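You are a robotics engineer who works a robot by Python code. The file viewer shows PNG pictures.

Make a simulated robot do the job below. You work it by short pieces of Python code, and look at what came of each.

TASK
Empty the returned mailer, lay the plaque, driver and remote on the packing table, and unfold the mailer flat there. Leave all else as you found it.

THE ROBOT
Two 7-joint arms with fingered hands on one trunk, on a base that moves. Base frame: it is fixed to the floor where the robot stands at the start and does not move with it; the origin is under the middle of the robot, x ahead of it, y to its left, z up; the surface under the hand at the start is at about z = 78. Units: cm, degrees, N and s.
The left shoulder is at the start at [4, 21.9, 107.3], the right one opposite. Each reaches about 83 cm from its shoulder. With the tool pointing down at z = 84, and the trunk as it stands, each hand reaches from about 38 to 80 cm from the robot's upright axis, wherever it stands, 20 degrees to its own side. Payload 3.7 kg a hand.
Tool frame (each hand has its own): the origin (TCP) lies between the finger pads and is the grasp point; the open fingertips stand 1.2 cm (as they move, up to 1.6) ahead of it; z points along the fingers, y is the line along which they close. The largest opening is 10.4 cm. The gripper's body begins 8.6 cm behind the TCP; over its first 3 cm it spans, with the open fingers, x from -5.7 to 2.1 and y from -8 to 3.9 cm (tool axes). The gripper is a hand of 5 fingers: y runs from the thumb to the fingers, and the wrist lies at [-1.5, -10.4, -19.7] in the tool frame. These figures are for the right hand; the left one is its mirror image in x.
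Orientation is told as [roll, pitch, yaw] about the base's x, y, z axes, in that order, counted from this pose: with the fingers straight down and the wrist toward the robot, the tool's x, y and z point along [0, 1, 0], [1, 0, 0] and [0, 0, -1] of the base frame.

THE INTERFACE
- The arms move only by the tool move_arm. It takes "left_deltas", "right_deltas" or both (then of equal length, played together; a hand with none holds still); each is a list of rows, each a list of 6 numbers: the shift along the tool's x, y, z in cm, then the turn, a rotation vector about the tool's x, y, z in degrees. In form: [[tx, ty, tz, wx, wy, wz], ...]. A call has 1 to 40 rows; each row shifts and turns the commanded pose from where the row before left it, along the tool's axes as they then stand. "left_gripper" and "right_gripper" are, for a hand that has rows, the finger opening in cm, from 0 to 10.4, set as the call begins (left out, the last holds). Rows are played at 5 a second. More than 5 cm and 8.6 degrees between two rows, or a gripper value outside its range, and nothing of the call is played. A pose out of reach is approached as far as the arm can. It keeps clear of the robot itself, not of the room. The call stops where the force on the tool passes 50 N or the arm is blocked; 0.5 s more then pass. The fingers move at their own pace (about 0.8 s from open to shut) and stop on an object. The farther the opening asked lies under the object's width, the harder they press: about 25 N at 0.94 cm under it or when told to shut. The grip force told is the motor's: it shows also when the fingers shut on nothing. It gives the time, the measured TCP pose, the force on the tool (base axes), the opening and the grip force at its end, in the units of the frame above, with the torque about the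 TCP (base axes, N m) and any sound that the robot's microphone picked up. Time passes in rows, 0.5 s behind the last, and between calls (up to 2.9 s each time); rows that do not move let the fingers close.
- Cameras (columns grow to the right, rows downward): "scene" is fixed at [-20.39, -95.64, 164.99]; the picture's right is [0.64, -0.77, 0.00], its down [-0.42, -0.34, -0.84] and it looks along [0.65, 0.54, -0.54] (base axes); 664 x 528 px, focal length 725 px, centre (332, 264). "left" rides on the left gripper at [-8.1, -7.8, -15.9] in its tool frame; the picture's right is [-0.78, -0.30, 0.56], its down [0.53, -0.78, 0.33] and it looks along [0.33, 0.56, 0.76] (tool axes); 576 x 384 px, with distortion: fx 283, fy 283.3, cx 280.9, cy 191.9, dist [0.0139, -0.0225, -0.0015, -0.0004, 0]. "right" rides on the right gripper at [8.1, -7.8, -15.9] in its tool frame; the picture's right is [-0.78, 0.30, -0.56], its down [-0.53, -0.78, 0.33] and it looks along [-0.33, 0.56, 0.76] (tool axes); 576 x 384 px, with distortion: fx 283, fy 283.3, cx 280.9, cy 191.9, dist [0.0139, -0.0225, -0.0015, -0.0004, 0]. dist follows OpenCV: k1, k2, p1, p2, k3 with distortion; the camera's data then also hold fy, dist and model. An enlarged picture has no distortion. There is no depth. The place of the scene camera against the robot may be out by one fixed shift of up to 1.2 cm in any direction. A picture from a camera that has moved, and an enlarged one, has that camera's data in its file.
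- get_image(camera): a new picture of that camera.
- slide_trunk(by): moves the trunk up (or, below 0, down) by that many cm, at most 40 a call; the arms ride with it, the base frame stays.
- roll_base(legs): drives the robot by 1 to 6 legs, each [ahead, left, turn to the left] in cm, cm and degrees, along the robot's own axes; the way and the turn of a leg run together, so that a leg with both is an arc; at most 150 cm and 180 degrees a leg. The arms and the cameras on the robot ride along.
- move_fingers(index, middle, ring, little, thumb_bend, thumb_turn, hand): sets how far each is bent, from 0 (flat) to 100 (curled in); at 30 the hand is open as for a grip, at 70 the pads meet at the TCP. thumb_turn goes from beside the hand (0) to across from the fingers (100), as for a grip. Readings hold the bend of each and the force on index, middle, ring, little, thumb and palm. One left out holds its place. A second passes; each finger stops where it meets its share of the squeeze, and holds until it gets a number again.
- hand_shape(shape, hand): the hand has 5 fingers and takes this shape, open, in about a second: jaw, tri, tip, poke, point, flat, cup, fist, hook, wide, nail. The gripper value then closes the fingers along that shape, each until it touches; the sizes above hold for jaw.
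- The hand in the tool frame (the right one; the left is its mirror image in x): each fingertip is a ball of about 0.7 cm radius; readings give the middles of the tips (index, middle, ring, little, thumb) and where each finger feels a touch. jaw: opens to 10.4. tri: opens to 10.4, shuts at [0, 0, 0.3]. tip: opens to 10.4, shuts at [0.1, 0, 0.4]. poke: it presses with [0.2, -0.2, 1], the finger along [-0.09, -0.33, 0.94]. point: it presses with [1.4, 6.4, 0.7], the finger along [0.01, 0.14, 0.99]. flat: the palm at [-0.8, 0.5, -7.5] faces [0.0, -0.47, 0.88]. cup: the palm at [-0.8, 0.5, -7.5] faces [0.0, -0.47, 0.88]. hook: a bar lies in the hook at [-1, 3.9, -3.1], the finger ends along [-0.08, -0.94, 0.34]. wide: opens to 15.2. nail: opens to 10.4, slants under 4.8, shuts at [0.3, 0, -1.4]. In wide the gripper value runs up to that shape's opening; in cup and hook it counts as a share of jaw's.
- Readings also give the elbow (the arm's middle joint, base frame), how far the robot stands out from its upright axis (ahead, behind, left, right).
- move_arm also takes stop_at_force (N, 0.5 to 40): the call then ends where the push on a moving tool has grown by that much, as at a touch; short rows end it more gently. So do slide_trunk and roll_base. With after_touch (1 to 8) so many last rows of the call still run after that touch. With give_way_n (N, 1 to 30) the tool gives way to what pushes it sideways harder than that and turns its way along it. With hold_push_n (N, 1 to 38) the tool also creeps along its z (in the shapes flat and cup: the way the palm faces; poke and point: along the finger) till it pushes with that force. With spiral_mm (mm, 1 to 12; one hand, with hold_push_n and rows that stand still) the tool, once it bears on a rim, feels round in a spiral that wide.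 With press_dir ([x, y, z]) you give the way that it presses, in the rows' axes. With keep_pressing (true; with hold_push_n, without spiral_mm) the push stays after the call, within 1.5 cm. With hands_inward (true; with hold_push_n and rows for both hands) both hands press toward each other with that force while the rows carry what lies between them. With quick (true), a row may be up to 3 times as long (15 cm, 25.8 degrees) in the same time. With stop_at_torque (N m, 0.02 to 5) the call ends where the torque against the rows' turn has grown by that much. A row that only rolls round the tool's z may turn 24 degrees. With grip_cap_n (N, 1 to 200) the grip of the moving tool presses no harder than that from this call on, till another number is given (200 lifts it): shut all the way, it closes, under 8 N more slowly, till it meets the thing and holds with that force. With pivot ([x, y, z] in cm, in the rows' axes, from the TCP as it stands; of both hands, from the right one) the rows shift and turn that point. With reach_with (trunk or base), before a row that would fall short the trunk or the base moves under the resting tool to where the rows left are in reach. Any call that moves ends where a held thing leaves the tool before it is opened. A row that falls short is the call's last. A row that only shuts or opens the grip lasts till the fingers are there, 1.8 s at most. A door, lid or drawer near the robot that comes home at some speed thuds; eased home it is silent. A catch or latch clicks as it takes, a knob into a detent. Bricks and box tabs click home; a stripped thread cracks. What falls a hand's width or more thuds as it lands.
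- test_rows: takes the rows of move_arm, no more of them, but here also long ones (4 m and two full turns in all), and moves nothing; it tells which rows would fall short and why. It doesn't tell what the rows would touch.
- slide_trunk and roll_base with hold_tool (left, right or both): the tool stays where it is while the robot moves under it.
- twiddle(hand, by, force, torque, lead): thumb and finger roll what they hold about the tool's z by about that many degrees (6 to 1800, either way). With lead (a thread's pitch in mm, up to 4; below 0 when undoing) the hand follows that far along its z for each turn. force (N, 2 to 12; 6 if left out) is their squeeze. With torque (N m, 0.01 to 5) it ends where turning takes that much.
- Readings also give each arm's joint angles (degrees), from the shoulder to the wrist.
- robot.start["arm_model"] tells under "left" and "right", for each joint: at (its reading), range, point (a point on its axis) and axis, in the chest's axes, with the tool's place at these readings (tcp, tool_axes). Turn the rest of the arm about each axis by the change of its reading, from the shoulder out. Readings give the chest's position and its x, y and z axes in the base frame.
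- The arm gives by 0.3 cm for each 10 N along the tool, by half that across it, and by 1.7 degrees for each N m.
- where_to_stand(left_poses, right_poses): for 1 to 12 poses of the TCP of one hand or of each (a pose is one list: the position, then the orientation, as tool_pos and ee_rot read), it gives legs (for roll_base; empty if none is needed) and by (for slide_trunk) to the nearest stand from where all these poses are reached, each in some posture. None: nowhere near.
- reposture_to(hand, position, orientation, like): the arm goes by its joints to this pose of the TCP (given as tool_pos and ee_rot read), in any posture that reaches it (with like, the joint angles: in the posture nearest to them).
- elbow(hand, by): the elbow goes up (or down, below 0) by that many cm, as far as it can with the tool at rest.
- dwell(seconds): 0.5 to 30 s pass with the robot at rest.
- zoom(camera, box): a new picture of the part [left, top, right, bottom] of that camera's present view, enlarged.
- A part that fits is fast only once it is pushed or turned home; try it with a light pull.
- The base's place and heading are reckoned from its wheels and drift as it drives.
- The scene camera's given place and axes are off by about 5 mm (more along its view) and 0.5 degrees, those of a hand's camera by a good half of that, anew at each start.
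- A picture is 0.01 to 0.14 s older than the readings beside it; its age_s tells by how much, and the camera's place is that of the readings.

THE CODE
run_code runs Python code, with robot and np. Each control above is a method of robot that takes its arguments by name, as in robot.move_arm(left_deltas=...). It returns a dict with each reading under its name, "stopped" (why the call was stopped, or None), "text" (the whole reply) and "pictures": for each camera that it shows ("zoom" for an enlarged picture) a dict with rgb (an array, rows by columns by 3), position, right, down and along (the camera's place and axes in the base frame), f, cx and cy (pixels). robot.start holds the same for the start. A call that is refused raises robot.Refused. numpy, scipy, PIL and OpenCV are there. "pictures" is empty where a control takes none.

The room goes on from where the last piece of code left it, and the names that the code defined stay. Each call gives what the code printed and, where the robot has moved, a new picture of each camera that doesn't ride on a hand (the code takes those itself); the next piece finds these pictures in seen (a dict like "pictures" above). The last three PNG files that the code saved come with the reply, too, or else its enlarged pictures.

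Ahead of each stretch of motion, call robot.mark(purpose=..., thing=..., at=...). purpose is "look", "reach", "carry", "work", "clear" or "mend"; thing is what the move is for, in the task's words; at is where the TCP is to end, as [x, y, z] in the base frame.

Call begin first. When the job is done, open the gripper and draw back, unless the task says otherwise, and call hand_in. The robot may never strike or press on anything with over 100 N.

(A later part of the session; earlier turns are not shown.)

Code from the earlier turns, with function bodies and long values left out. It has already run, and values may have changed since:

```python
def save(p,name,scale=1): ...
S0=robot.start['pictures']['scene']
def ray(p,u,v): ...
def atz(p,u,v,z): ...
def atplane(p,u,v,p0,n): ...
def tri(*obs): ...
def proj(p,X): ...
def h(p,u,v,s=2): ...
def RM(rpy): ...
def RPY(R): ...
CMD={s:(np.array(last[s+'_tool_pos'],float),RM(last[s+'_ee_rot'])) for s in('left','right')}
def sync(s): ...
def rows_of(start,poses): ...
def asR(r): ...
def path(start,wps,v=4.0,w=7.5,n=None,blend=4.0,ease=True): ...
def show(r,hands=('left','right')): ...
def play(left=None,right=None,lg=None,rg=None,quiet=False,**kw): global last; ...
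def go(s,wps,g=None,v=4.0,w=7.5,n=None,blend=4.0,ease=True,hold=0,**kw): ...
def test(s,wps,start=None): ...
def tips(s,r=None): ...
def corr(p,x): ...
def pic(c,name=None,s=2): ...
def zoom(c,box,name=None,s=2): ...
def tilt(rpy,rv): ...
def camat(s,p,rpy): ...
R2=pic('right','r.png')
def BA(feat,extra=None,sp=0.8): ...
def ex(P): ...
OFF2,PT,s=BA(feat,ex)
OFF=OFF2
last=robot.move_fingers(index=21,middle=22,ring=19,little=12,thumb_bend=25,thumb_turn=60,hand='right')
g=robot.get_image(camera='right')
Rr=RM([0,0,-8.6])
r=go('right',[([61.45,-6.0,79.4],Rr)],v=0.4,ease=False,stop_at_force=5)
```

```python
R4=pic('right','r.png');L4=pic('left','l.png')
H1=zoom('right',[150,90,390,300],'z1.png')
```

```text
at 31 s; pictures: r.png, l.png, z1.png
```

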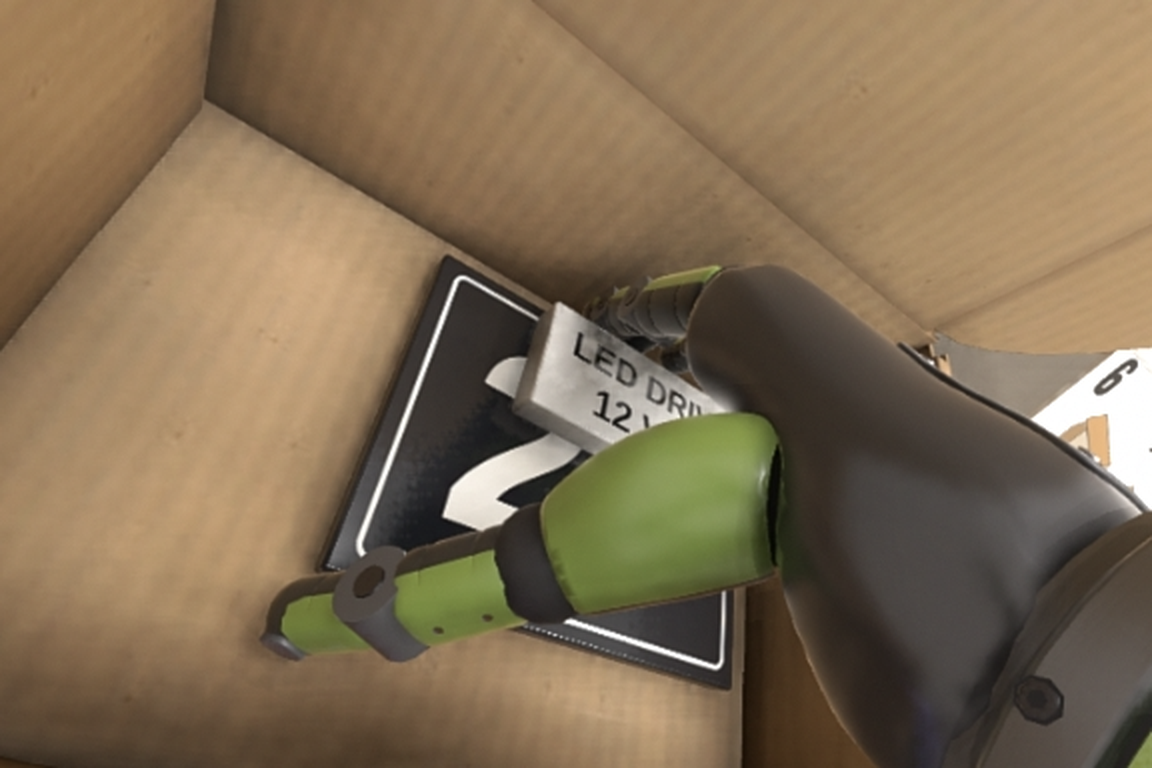

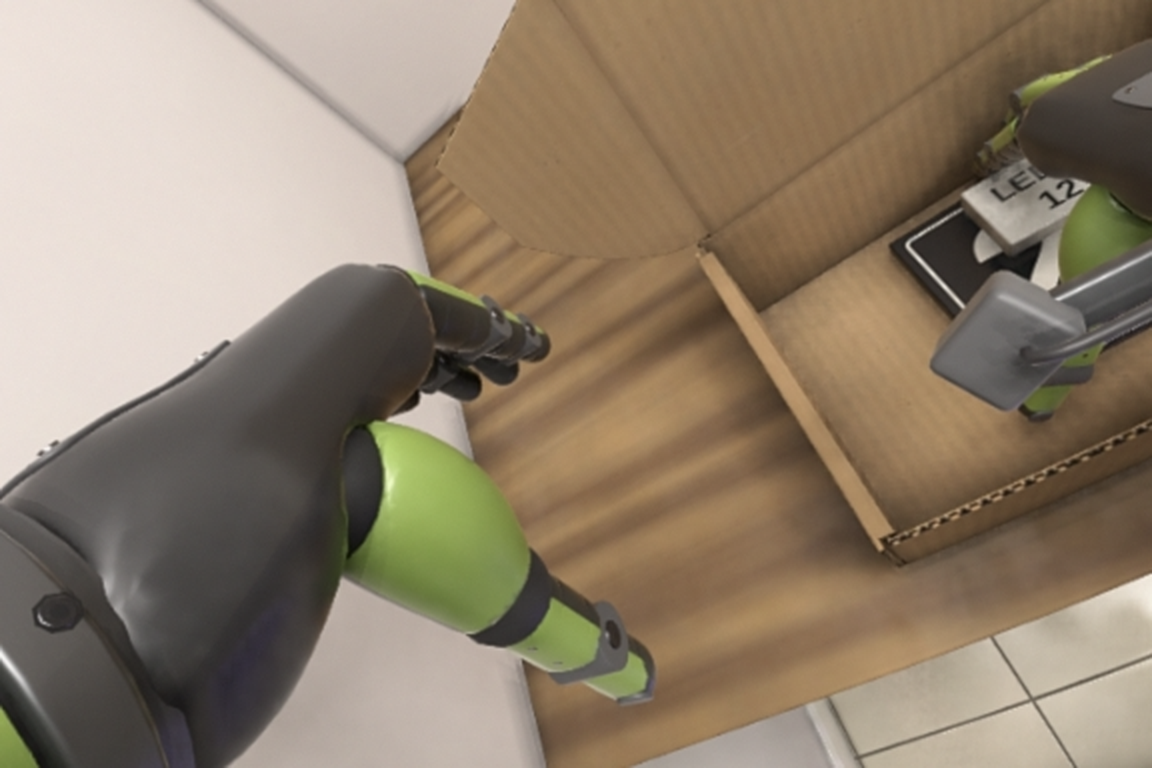

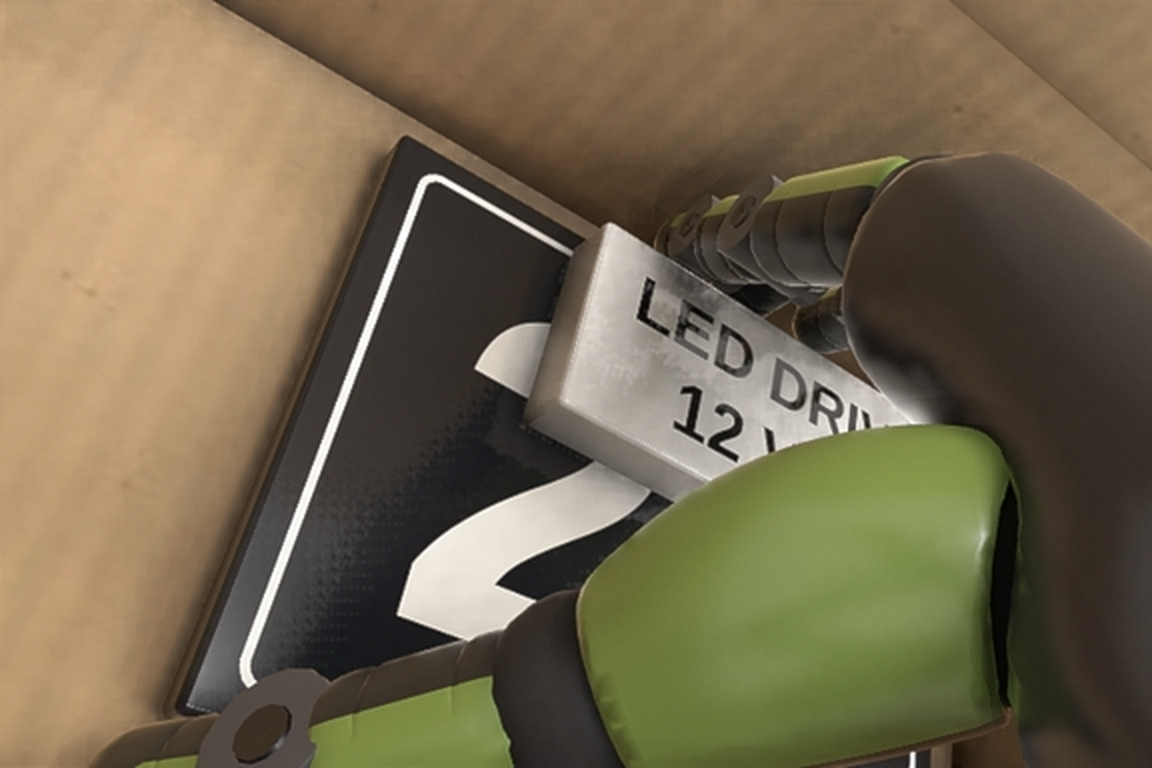

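```python
robot.mark(purpose='work',thing='plaque',at=[59.1,-6.0,79.4])
r=go('right',[([59.1,-6.0,79.35],Rr)],v=0.5,blend=0.5,stop_at_force=12)
print(tips('right'))
R4=pic('right','r.png');L4=pic('left','l.png')
```

```text
t 33.4 stopped None
right pos [59.3, -5.98, 79.27] rot [-0.1, -0.2, -8.7] F [0.0, 0.5, 0.1] T [-0.01, -0.08, 0.03] open 12.92 grip 0.6
   bend [19.0, 23.0, 19.0, 12.0, 16.0, 60.0] ff [0.0, 0.7, 0.0, 0.0, 0.0, 0.0] elbow [30.42, -27.48, 90.41] q [56.1, 13.1, -53.6, 84.4, 19.6, -90.0, 56.5]
   TEXT ['right_touch: [-, [-1.46, 6.53, 0.23], -, -, -]', "right joints allow a turn about the tool's z of: [80.0, -110.0]"]
   out [67.8, 39.5, 33.9, 35.0] chest [0.38, 0.1, 106.86]
[[ 66.62  -6.09  79.69]
 [ 66.14  -8.35  79.05]
 [ 66.22  -9.99  79.83]
 [ 65.51 -11.82  82.21]
 [ 54.02   0.78  80.6 ]]
at 33 s; pictures: scene, r.png, l.png
```

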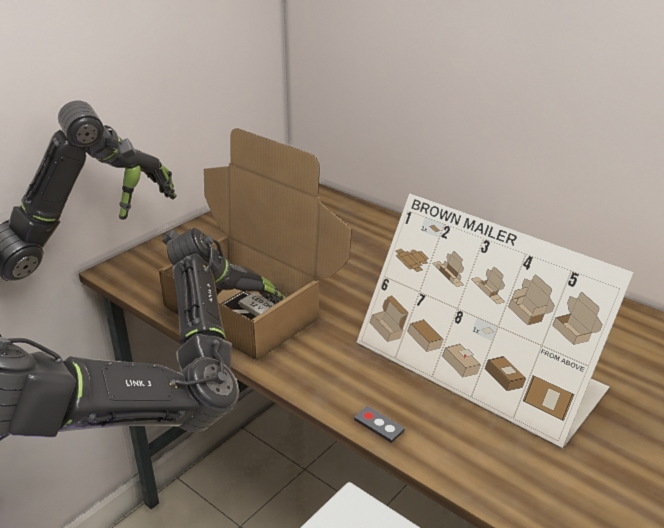

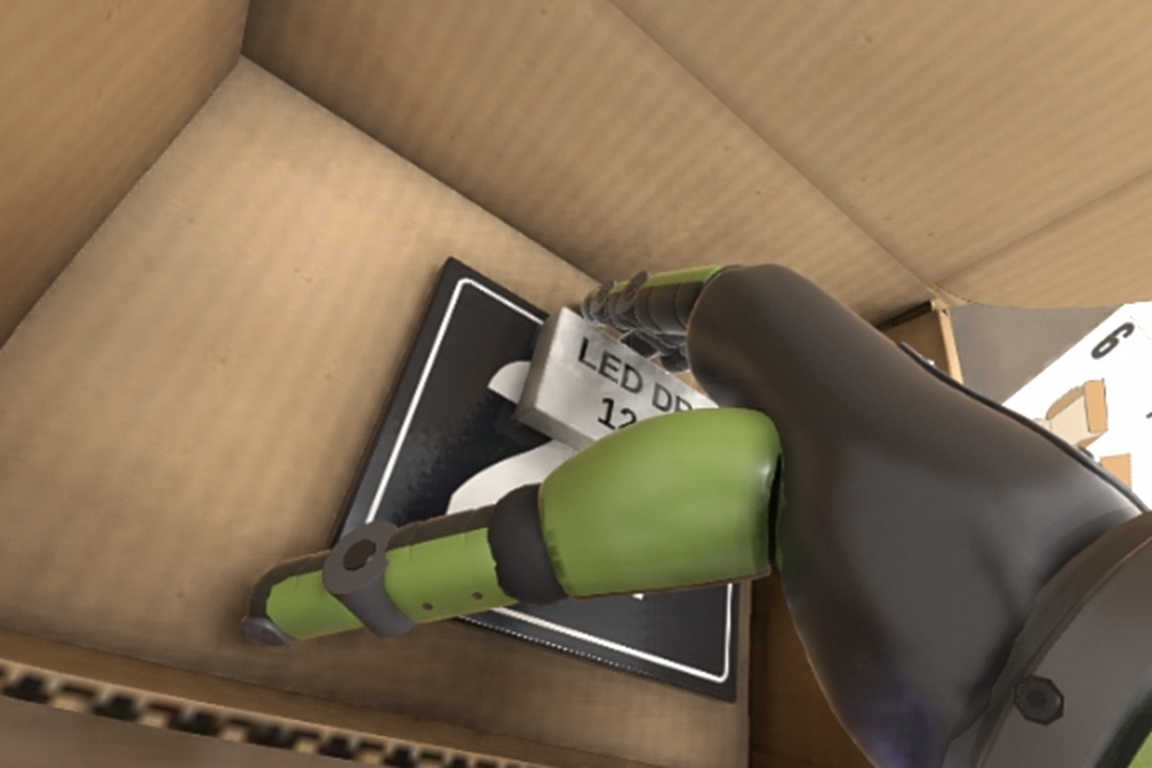

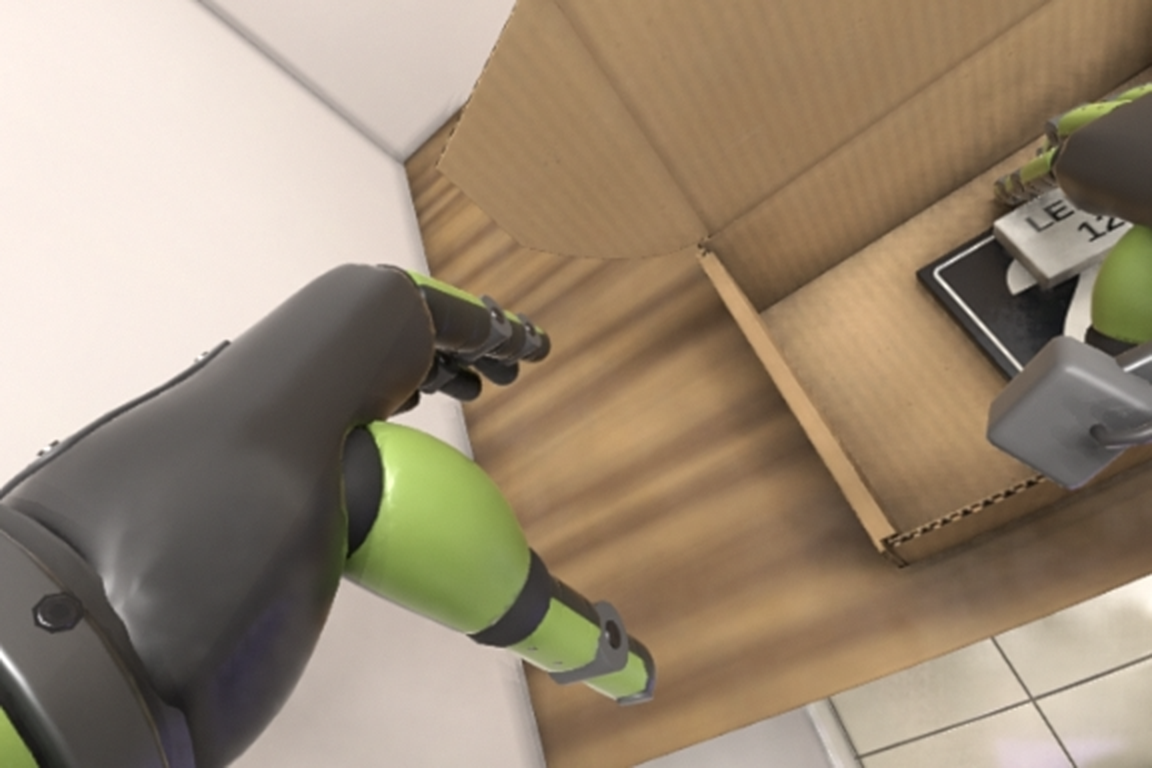

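```python
print('drv BL',tri(h(R4,566,307),h(L4,993,224)),atz(*h(R4,566,307),80.75),atz(*h(L4,993,224),80.75))
print('drv FL',tri(h(R4,531,407),h(L4,1043,279)),atz(*h(R4,531,407),80.75),atz(*h(L4,1043,279),80.75))
print('drv back edge',atz(*h(R4,715,406),80.75))
print('plq BL',tri(h(R4,451,256),h(L4,917,272)),'FR',atz(*h(R4,737,699),79.35))
print('floor BL',tri(h(R4,241,54),h(L4,758,312)),atz(*h(R4,590,275),78.37))
print('front floor',atz(*h(R4,5,630),78.37),atz(*h(R4,560,760),78.37))
```

```text
drv BL (array([64.97, -3.88, 80.97]), [0.02, 0.02]) [65.16 -3.98 80.75] [65.07 -3.98 80.75]
drv FL (array([61.38, -3.93, 79.96]), [0.0, 0.0]) [60.93 -3.54 80.75] [61.08 -3.65 80.75]
drv back edge [ 64.64 -11.52  80.75]
plq BL (array([65.54,  0.02, 79.62]), [0.1, 0.1]) FR [ 54.61 -14.8   79.35]
floor BL (array([69.58,  8.33, 78.5 ]), [0.21, 0.21]) [69.5  -6.02 78.37]
front floor [52.36  5.61 78.37] [51.87 -8.3  78.37]
at 33 s; pictures: none, as the robot has not moved
```

```python
Rd=RM([0,0,-4])
robot.mark(purpose='reach',thing='driver',at=[62.7,-8.8,80.7])
go('right',[([59.7,-6.2,83.3],Rr)],v=2.5,blend=1,quiet=True)
r=go('right',[([61.5,-8,84],Rd),([62.7,-8.8,83.2],Rd)],g=5.8,n=6,blend=1.5)
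print(r['right_shape'],r['right_fingertips'])
```

```text
t 36.2 stopped None
right pos [62.88, -8.81, 83.2] rot [-0.1, 0.1, -4.5] F [-0.1, 0.5, 0.1] T [0.01, 0.02, 0.03] open 6.24 grip 0.1
   bend [48.0, 47.0, 48.0, 48.0, 44.0, 99.0] ff [0.1, 0.0, 0.0, 0.0, 0.1, 0.0] elbow [32.12, -28.56, 93.58] q [61.8, 14.9, -50.6, 78.4, 26.3, -86.7, 46.8]
   TEXT ["right joints allow a turn about the tool's z of: [80.0, -90.0]"]
   out [69.6, 39.4, 33.9, 36.3] chest [0.19, -0.02, 106.93]
wide [[0.69, 3.58, 0.43], [-1.15, 3.62, 0.41], [-2.73, 3.71, 0.07], [-4.35, 3.86, -1.21], [0.02, -4.0, 0.28]]
at 36 s; pictures: scene
```

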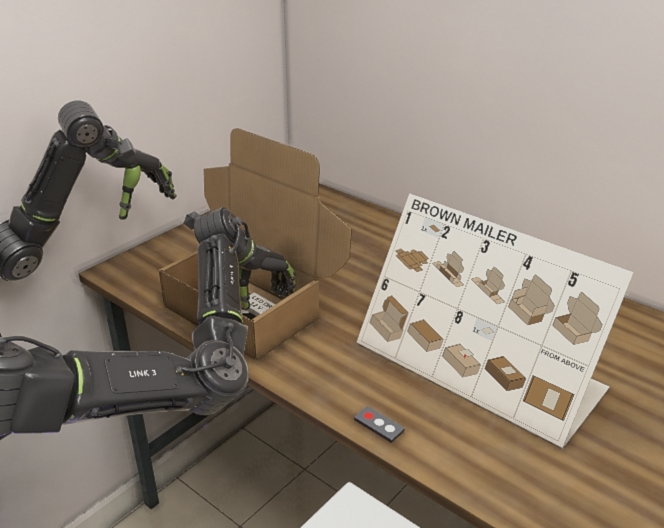

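```python
p0=np.array([62.6,-8.8,80.6])
go('right',[(p0,Rd)],v=1.2,blend=0.8,quiet=True); print(last['right_force'],last['right_finger forces'])
r=play(right=[(p0,Rd)]*3,rg=2.8,grip_cap_n=12)
print(tips('right'),r['right_fingertips'])
```

```text
[0.9, 0.0, -1.2] [0.1, 0.0, 0.0, 0.1, 0.1, 0.0]
t 38.9 stopped None
right pos [62.75, -8.66, 80.7] rot [-0.1, 0.1, -4.5] F [-1.0, -0.4, 0.1] T [0.0, -0.03, -0.05] open 3.58 grip 12.0
   bend [56.0, 56.0, 56.0, 61.0, 56.0, 100.0] ff [6.6, 3.4, 1.8, 0.1, 12.0, 0.0] elbow [31.32, -28.82, 92.3] q [59.4, 15.0, -51.4, 78.0, 24.8, -84.1, 47.5]
   TEXT ['right_touch: [[0.59, 2.02, 0.4], [-1.13, 2.0, 0.36], [-2.85, 1.99, 0.0], -, [0.07, -2.16, 0.28]]', "right joints allow a turn about the tool's z of: [80.0, -90.0]"]
   out [68.9, 39.4, 33.9, 36.4] chest [0.2, -0.03, 106.93]
[[ 65.28  -8.31  80.26]
 [ 65.28  -9.9   80.28]
 [ 65.09 -11.7   80.72]
 [ 64.49 -13.11  81.98]
 [ 60.01  -8.44  80.4 ]] [[0.55, 2.5, 0.43], [-1.04, 2.62, 0.42], [-2.85, 2.57, -0.02], [-4.3, 2.08, -1.28], [0.0, -2.75, 0.3]]
at 39 s; pictures: scene
```

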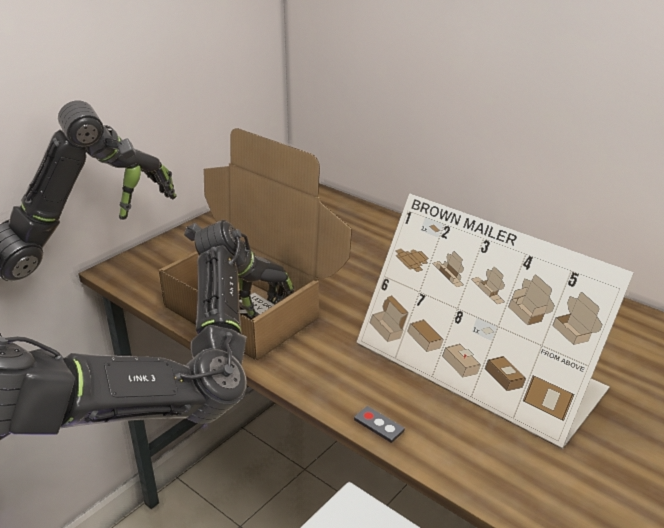

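```python
Rq=RM([0,0,-0.5])
robot.mark(purpose='carry',thing='driver',at=[60.6,-45,79.4])
pre=[(p0+[0,0,dz],Rd) for dz in (0.6,1.8)]
ps=pre+path(pre[-1],[([61,-8.8,92.5],Rd),([59,-30,92],Rq),([60.4,-45,87],Rq),([60.6,-45,80.5],Rq)],v=3.8,blend=3)
r=play(right=ps,quiet=True); print(r['stopped'],r['right_grip_force'],r['right_force'],r['right_elbow'])
if not r['stopped']:
    r=go('right',[([60.6,-45,78.9],Rq)],v=0.35,ease=False,stop_at_force=2.5)
```

```text
None 12.2 [-0.8, -0.2, 0.3] [21.24, -45.77, 94.0]
t 45.4 stopped stopped in row 5 (right hand): the force on the tool changed by as much as was asked; the commanded pose now lies on the row's line, as far along as the tool got
right pos [60.55, -44.91, 79.48] rot [0.1, -0.3, -0.9] F [0.5, -0.1, 0.4] T [0.02, 0.0, -0.03] open 3.43 grip 11.7
   bend [56.0, 56.0, 57.0, 61.0, 56.0, 100.0] ff [6.3, 3.3, 1.6, 0.0, 10.9, 0.1] elbow [21.06, -45.49, 93.6] q [47.6, 49.4, -28.6, 69.9, 53.7, -65.9, 2.9]
   TEXT ['right_touch: [[0.56, 2.03, 0.36], [-1.1, 1.99, 0.36], [-2.69, 2.04, -0.01], -, [0.04, -2.19, 0.34]]', "right joints allow a turn about the tool's z of: [110.0, -50.0]", "stopped in row 5 (right hand): the force on the tool changed by as much as was asked; the commanded pose now lies on the row's line, as far along as the tool got"]
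   out [66.7, 39.5, 33.8, 52.9] chest [0.3, -0.27, 106.77]
at 45 s; pictures: scene
```

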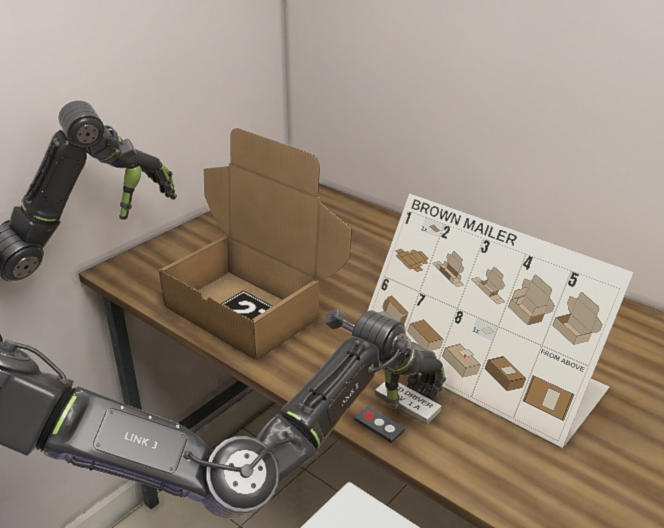

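```python
for z in (78,82,86,90,95):
    X=atz(corr(S0,OFF[2]),350,483,z); print(X,proj(R2,X)*2)
robot.mark(purpose='clear',thing='driver',at=[60.2,-45,85])
p=CMD['right'][0]
play(right=[(p,Rq),(p+[0,0,0.3],Rq),(p+[-0.1,0,1.8],Rq),(p+[-0.3,0.2,4.5],Rq)],rg=5.4,quiet=True)
robot.mark(purpose='reach',thing='plaque',at=[60.1,-7.0,88.5])
r=go('right',[([58.5,-40,91],[0,0,0]),([58.5,-22,92],[0,0,0]),([59.8,-7.0,91.5],[0,0,-1]),([60.0,-7.0,87],[0,0,-1])],g=11.9,blend=3)
print(r['right_fingertips']);print(tips('right'))
R5=pic('right','r.png');L5=pic('left','l.png')
```

```text
[ 40.01 -49.29  78.  ] [[ 41.75 433.9 ]]
[ 37.24 -51.41  82.  ] [[-216.57  390.04]]
[ 34.47 -53.53  86.  ] [[5108.52  694.48]]
[ 31.71 -55.65  90.  ] [[-6067853.39  -886165.59]]
[ 28.25 -58.3   95.  ] [[1277.53  547.3 ]]
t 50.5 stopped None
right pos [59.92, -6.99, 86.83] rot [0.0, 0.0, -1.0] F [0.6, 0.1, -0.1] T [-0.04, 0.05, 0.01] open 11.53 grip 0.1
   bend [27.0, 26.0, 25.0, 20.0, 5.0, 97.0] ff [0.0, 0.0, 0.0, 0.0, 0.1, 0.0] elbow [32.43, -28.75, 94.0] q [62.8, 14.9, -49.1, 86.6, 28.2, -93.8, 46.3]
   TEXT ["right joints allow a turn about the tool's z of: [90.0, -110.0]"]
   out [68.0, 39.4, 33.9, 36.1] chest [0.29, 0.02, 107.04]
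[[0.62, 6.19, 0.12], [-1.12, 6.66, -0.06], [-2.68, 6.73, -0.36], [-4.3, 6.43, -2.4], [0.0, -6.71, -0.29]]
[[ 66.12  -6.48  86.71]
 [ 66.56  -8.23  86.89]
 [ 66.6   -9.79  87.19]
 [ 66.27 -11.4   89.23]
 [ 53.21  -6.87  87.12]]
at 51 s; pictures: scene, r.png, l.png
```

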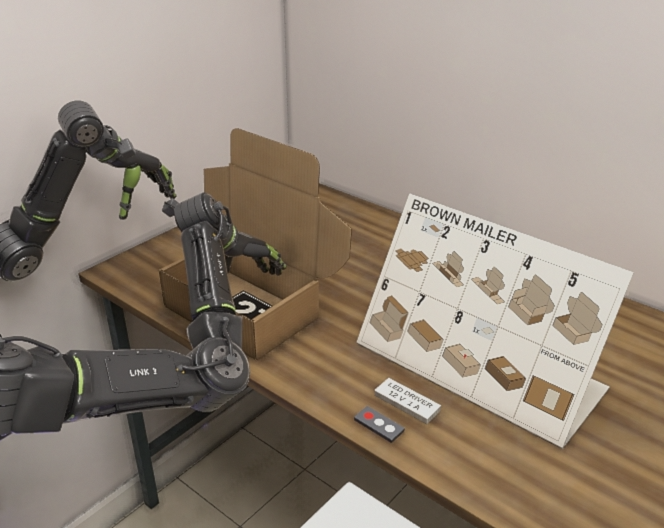

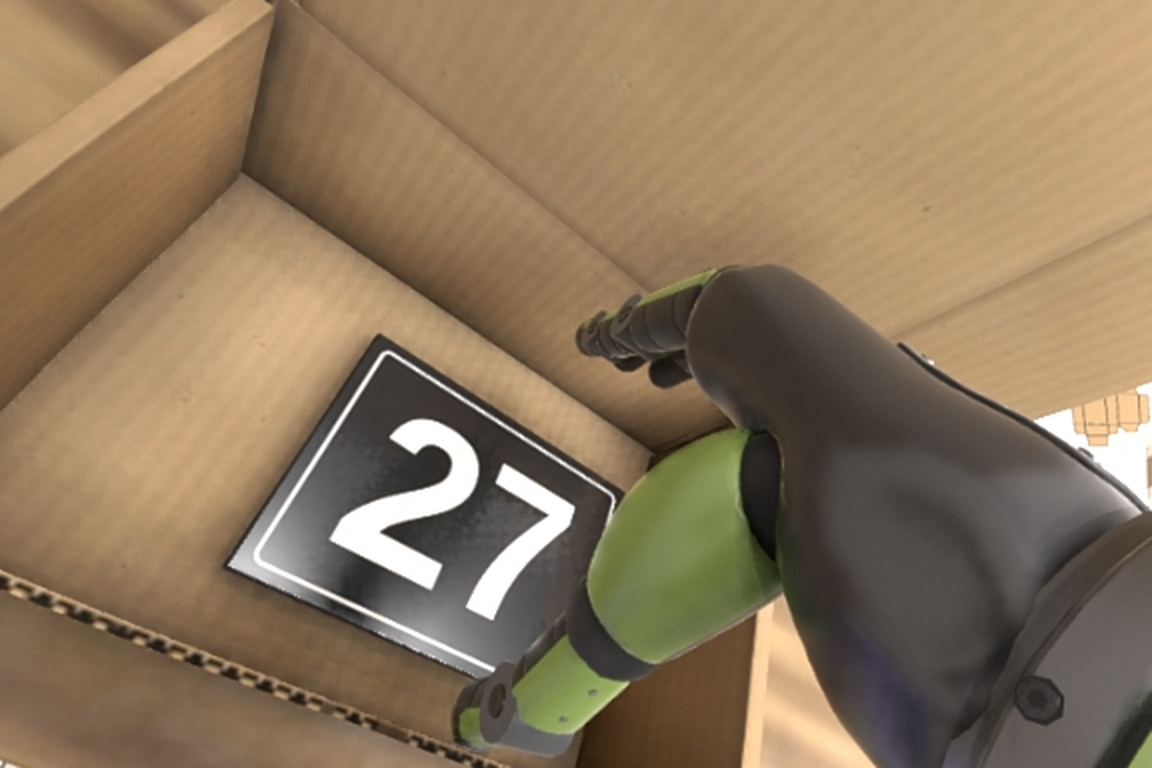

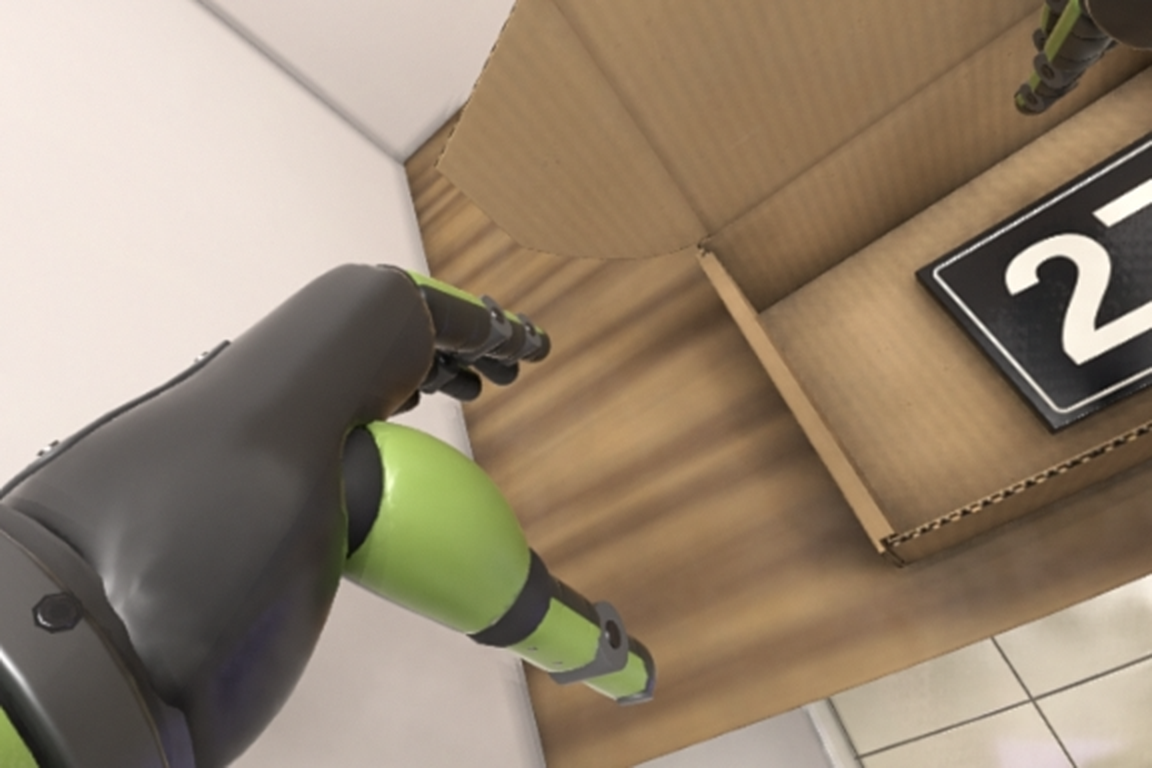

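```python
print('BL',tri(h(R5,379,333),h(L5,917,272)),atz(*h(R5,379,333),79.35),atz(*h(L5,917,272),79.35))
print('FL',tri(h(R5,226,567),h(L5,1055,428)),atz(*h(R5,226,567),79.35),atz(*h(L5,1055,428),79.35))
print('back edge',atz(*h(R5,622,491),79.35),'front edge',atz(*h(R5,470,675),79.35))
print('front wall top',atz(*h(R5,5,572),87.2),atz(*h(R5,480,752),87.2),'floor BR',atz(*h(R5,653,453),78.37))
r=test('right',[([60,-7,92],[0,0,0]),([56.5,-40,91],[0,0,0]),([56.5,-61,86],[0,0,0]),([56.5,-61,78.9],[0,0,0])])
```

```text
BL (array([65.25,  0.03, 80.14]), [0.04, 0.04]) [65.66  0.01 79.35] [65.69 -0.18 79.35]
FL (array([54.77,  0.23, 79.98]), [0.03, 0.03]) [54.81  0.18 79.35] [54.91  0.09 79.35]
back edge [ 65.36 -14.69  79.35] front edge [54.62 -9.8  79.35]
front wall top [52.4   3.92 87.2 ] [52.35 -6.97 87.2 ] floor BR [ 69.23 -16.86  78.37]
every row is in reach
right fingertips at the last pose, as now bent (base frame): [[62.8, -60.4, 78.7], [63.1, -62.1, 78.8], [63.2, -63.7, 79.2], [63.0, -65.3, 81.3], [49.8, -61.0, 79.1]]
at 51 s; pictures: scene
```

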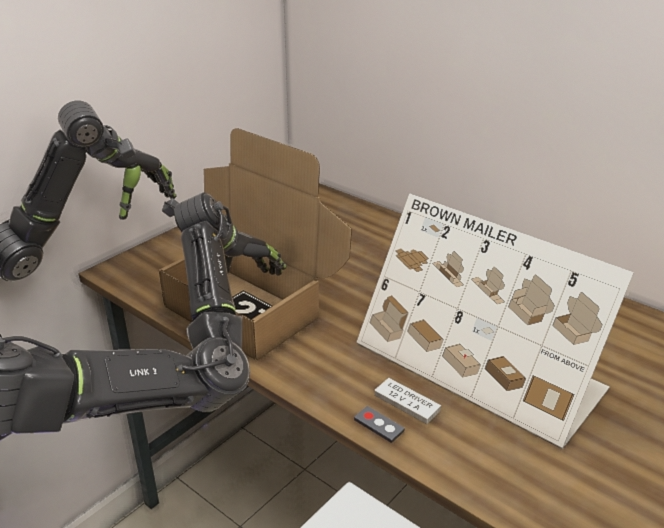

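```python
Rk=tilt([0,0,-1.2],[-1.0,0,0])
robot.mark(purpose='reach',thing='plaque',at=[60.3,-7.0,79.1])
go('right',[([60.3,-7.0,80.4],Rk)],g=12.2,v=2.2,blend=1.5,quiet=True); print(last['right_force'],last['right_finger forces'],last['right_fingertips'])
r=go('right',[([60.3,-7.0,78.4],Rk)],v=0.3,ease=False,stop_at_force=2.5)
print(tips('right'))
```

```text
[0.7, -0.1, 0.4] [0.0, 0.0, 0.1, 0.1, 0.0, 0.0] [[0.6, 6.46, -0.01], [-1.13, 6.72, -0.14], [-2.68, 6.97, -0.52], [-4.28, 6.55, -2.49], [-0.04, -6.92, -0.39]]
t 53.8 stopped stopped in row 7 (right hand): the force on the tool changed by as much as was asked; the commanded pose now lies on the row's line, as far along as the tool got
right pos [60.2, -6.95, 78.89] rot [-0.3, -0.7, -1.0] F [0.6, -0.6, -0.8] T [0.04, -0.01, 0.0] open 12.53 grip 0.1
   bend [24.0, 25.0, 24.0, 19.0, 0.0, 98.0] ff [0.0, 0.2, 0.0, 0.1, 0.0, 0.1] elbow [30.05, -29.22, 90.32] q [55.6, 15.9, -52.9, 84.2, 23.3, -83.9, 48.5]
   TEXT ["right joints allow a turn about the tool's z of: [90.0, -100.0]", "stopped in row 7 (right hand): the force on the tool changed by as much as was asked; the commanded pose now lies on the row's line, as far along as the tool got"]
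   out [68.5, 39.4, 33.9, 36.7] chest [0.3, 0.03, 107.03]
[[ 67.25  -6.48  79.49]
 [ 66.9   -8.2   79.12]
 [ 67.12  -9.75  79.51]
 [ 66.64 -11.33  81.48]
 [ 53.28  -6.87  79.2 ]]
at 54 s; pictures: scene
```

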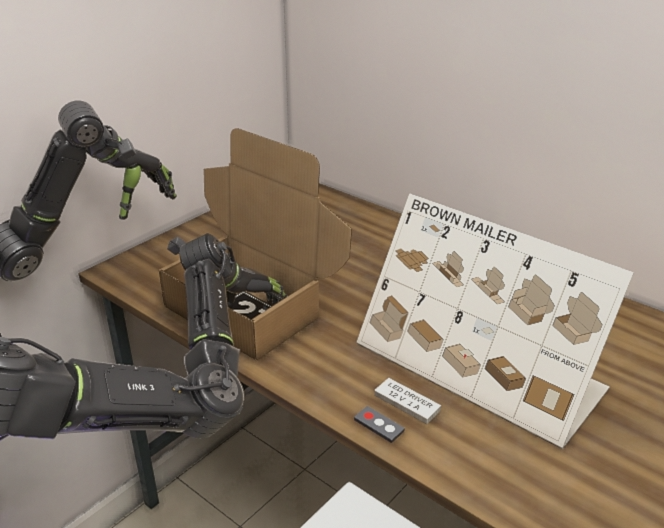

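```python
p=CMD['right'][0];p0=np.array([60.15,-7.0,79.25])
r=play(right=[(p+(p0-p)*k,Rk) for k in(0.3,0.8,1,1)],rg=9.3,grip_cap_n=16)
print(tips('right'),r['right_fingertips'])
```

```text
t 55.1 stopped None
right pos [60.15, -7.02, 79.39] rot [0.2, -1.0, -1.4] F [0.1, 0.8, 3.3] T [0.04, 0.02, 0.05] open 9.89 grip 16.1
   bend [29.0, 30.0, 30.0, 33.0, 34.0, 97.0] ff [11.1, 2.9, 2.2, 0.0, 16.0, 0.1] elbow [30.2, -29.18, 90.47] q [55.7, 16.1, -52.5, 84.8, 23.3, -84.3, 48.8]
   TEXT ['right_touch: [[0.64, 5.45, 0.23], [-1.02, 5.42, 0.26], [-2.77, 5.41, 0.17], -, [0.04, -5.55, -0.01]]', "right joints allow a turn about the tool's z of: [90.0, -100.0]"]
   out [67.8, 39.5, 33.9, 36.8] chest [0.24, 0.05, 107.03]
[[ 66.12  -6.66  79.32]
 [ 66.03  -8.25  79.16]
 [ 65.99  -9.94  79.44]
 [ 65.5  -11.47  81.26]
 [ 53.97  -6.86  79.17]] [[0.51, 5.96, 0.18], [-1.09, 5.9, 0.33], [-2.78, 5.91, 0.04], [-4.31, 5.49, -1.79], [0.01, -6.18, 0.11]]
at 55 s; pictures: scene
```

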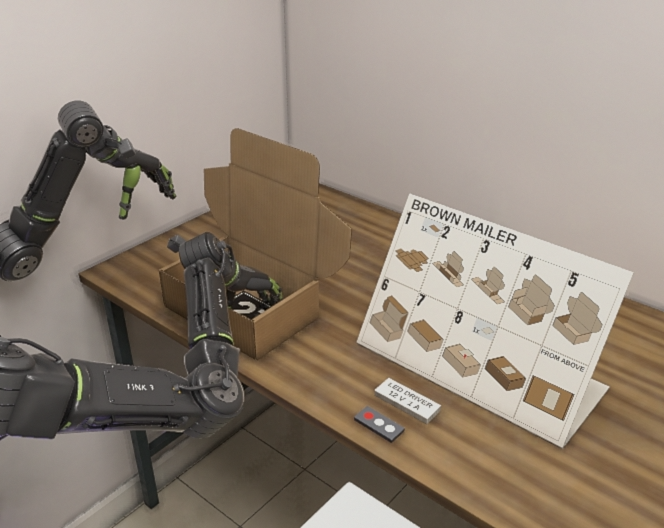

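```python
robot.mark(purpose='carry',thing='plaque',at=[56.5,-61,79.0])
ps=[(p0+[0,0.05*dz,dz],Rk) for dz in (0.4,1.1,2.1,3.5,5.3,7.3,9.3,11,12)]
r=play(right=ps)
R5=pic('right','r.png')
```

```text
t 57.4 stopped None
right pos [60.28, -6.47, 91.19] rot [0.1, -0.9, -1.4] F [0.8, -0.7, -2.2] T [0.01, 0.0, 0.03] open 9.92 grip 15.9
   bend [29.0, 30.0, 30.0, 33.0, 35.0, 97.0] ff [8.3, 3.5, 3.0, 0.0, 14.9, 0.0] elbow [33.23, -27.74, 96.07] q [67.2, 12.9, -47.1, 85.8, 29.0, -97.8, 45.7]
   TEXT ['right_touch: [[0.59, 5.55, 0.13], [-1.12, 5.37, 0.22], [-2.71, 5.33, 0.1], -, [-0.04, -5.54, -0.05]]', "right joints allow a turn about the tool's z of: [90.0, -110.0]"]
   out [67.8, 39.4, 33.9, 35.0] chest [0.32, 0.04, 107.03]
at 57 s; pictures: scene, r.png
```

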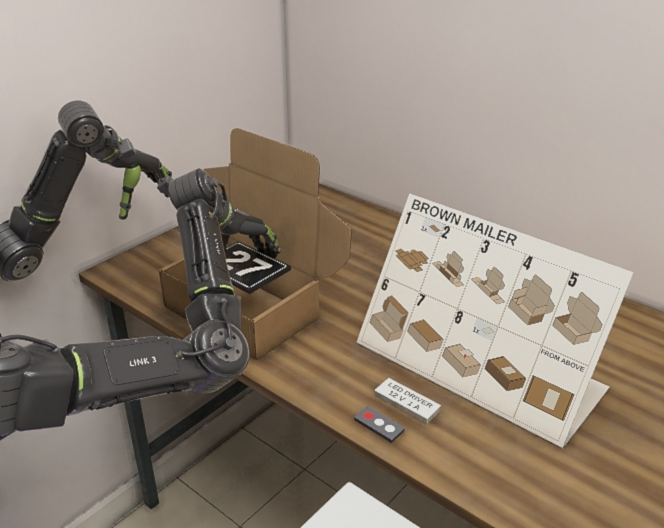

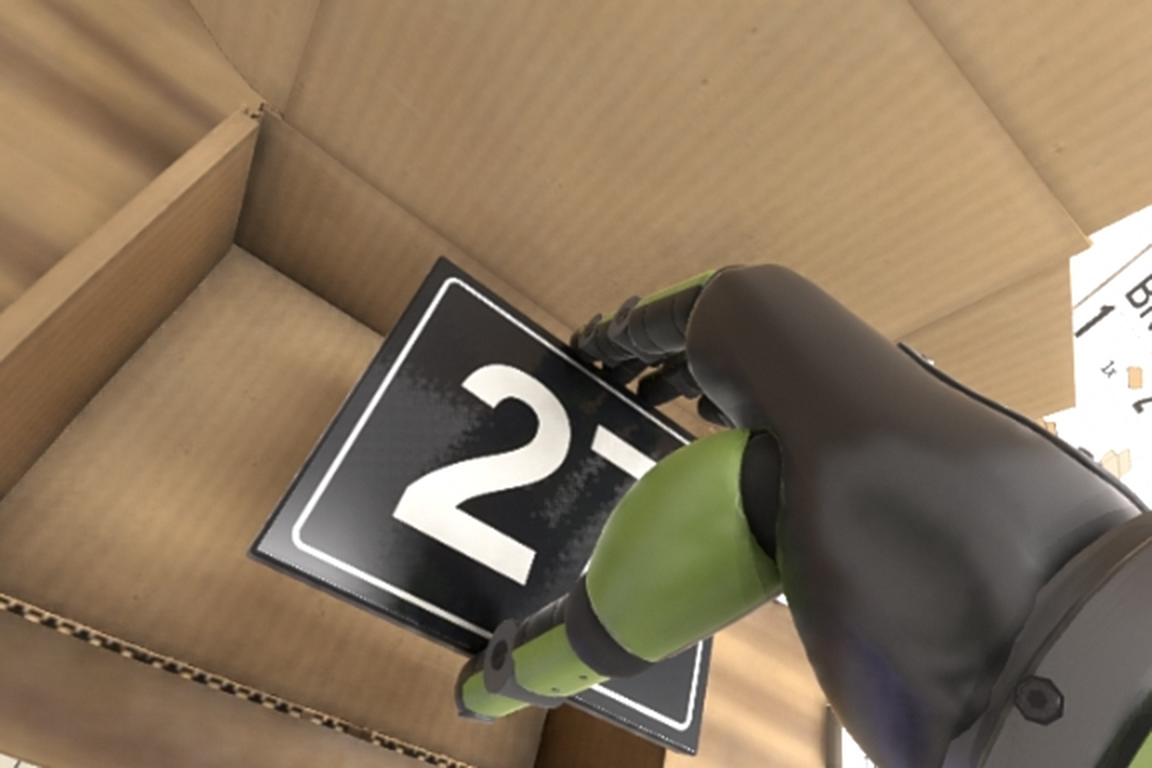

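```python
Rq=tilt([0,0,0],[-1.0,0,0])
r=go('right',[([58.5,-28,91.2],Rq),([57.3,-52,86],Rq),([57.3,-60.5,84],Rq),([57.3,-60.5,80.2],Rq)],v=3.3,blend=3,quiet=True)
print(r['stopped'],r['right_grip_force'],r['right_force'],r['right_elbow'],r['right_tool_pos'],r['stands out'])
if not r['stopped']:
    r=go('right',[([57.3,-60.5,78.5],Rq)],v=0.3,ease=False,stop_at_force=3.5)
```

```text
None 15.5 [0.5, 0.2, -2.5] [21.22, -47.03, 97.45] [57.13, -60.61, 79.98] [64.7, 39.5, 33.8, 67.1]
t 64.2 stopped stopped in row 5 (right hand): the force on the tool changed by as much as was asked; the commanded pose now lies on the row's line, as far along as the tool got
right pos [57.25, -60.61, 79.18] rot [0.1, -1.0, -0.4] F [-0.1, 0.0, 0.6] T [-0.02, 0.06, 0.02] open 9.89 grip 15.7
   bend [29.0, 30.0, 30.0, 33.0, 36.0, 97.0] ff [6.4, 3.7, 3.4, 0.1, 13.4, 0.0] elbow [20.87, -47.0, 96.87] q [54.1, 52.8, -20.5, 40.5, 65.4, -63.2, -31.4]
   TEXT ['right_touch: [[0.64, 5.4, 0.23], [-1.11, 5.48, 0.36], [-2.71, 5.42, 0.18], -, [-0.06, -5.43, 0.08]]', "right joints allow a turn about the tool's z of: [100.0, -10.0]", "stopped in row 5 (right hand): the force on the tool changed by as much as was asked; the commanded pose now lies on the row's line, as far along as the tool got"]
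   out [64.8, 39.5, 33.8, 67.0] chest [0.28, -0.22, 106.91]
at 64 s; pictures: scene
```

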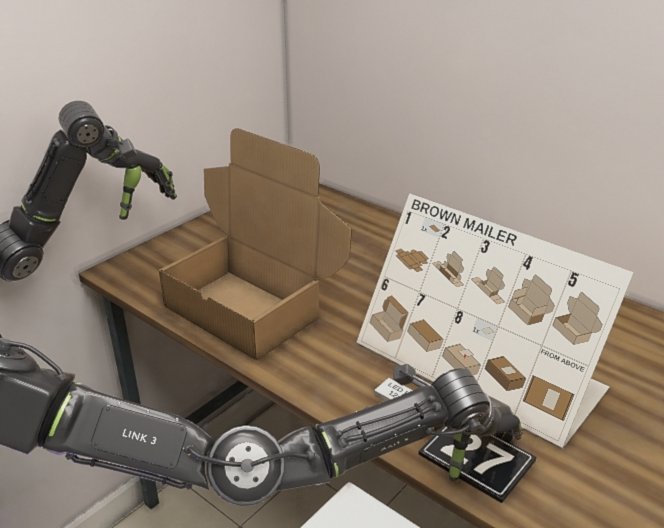

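```python
S1=zoom('scene',[150,225,330,365],'z1.png')
S2=zoom('scene',[180,115,370,290],'z2.png')
L6=zoom('left',[330,105,490,295],'z3.png')
```

```text
at 64 s; pictures: z1.png, z2.png, z3.png
```

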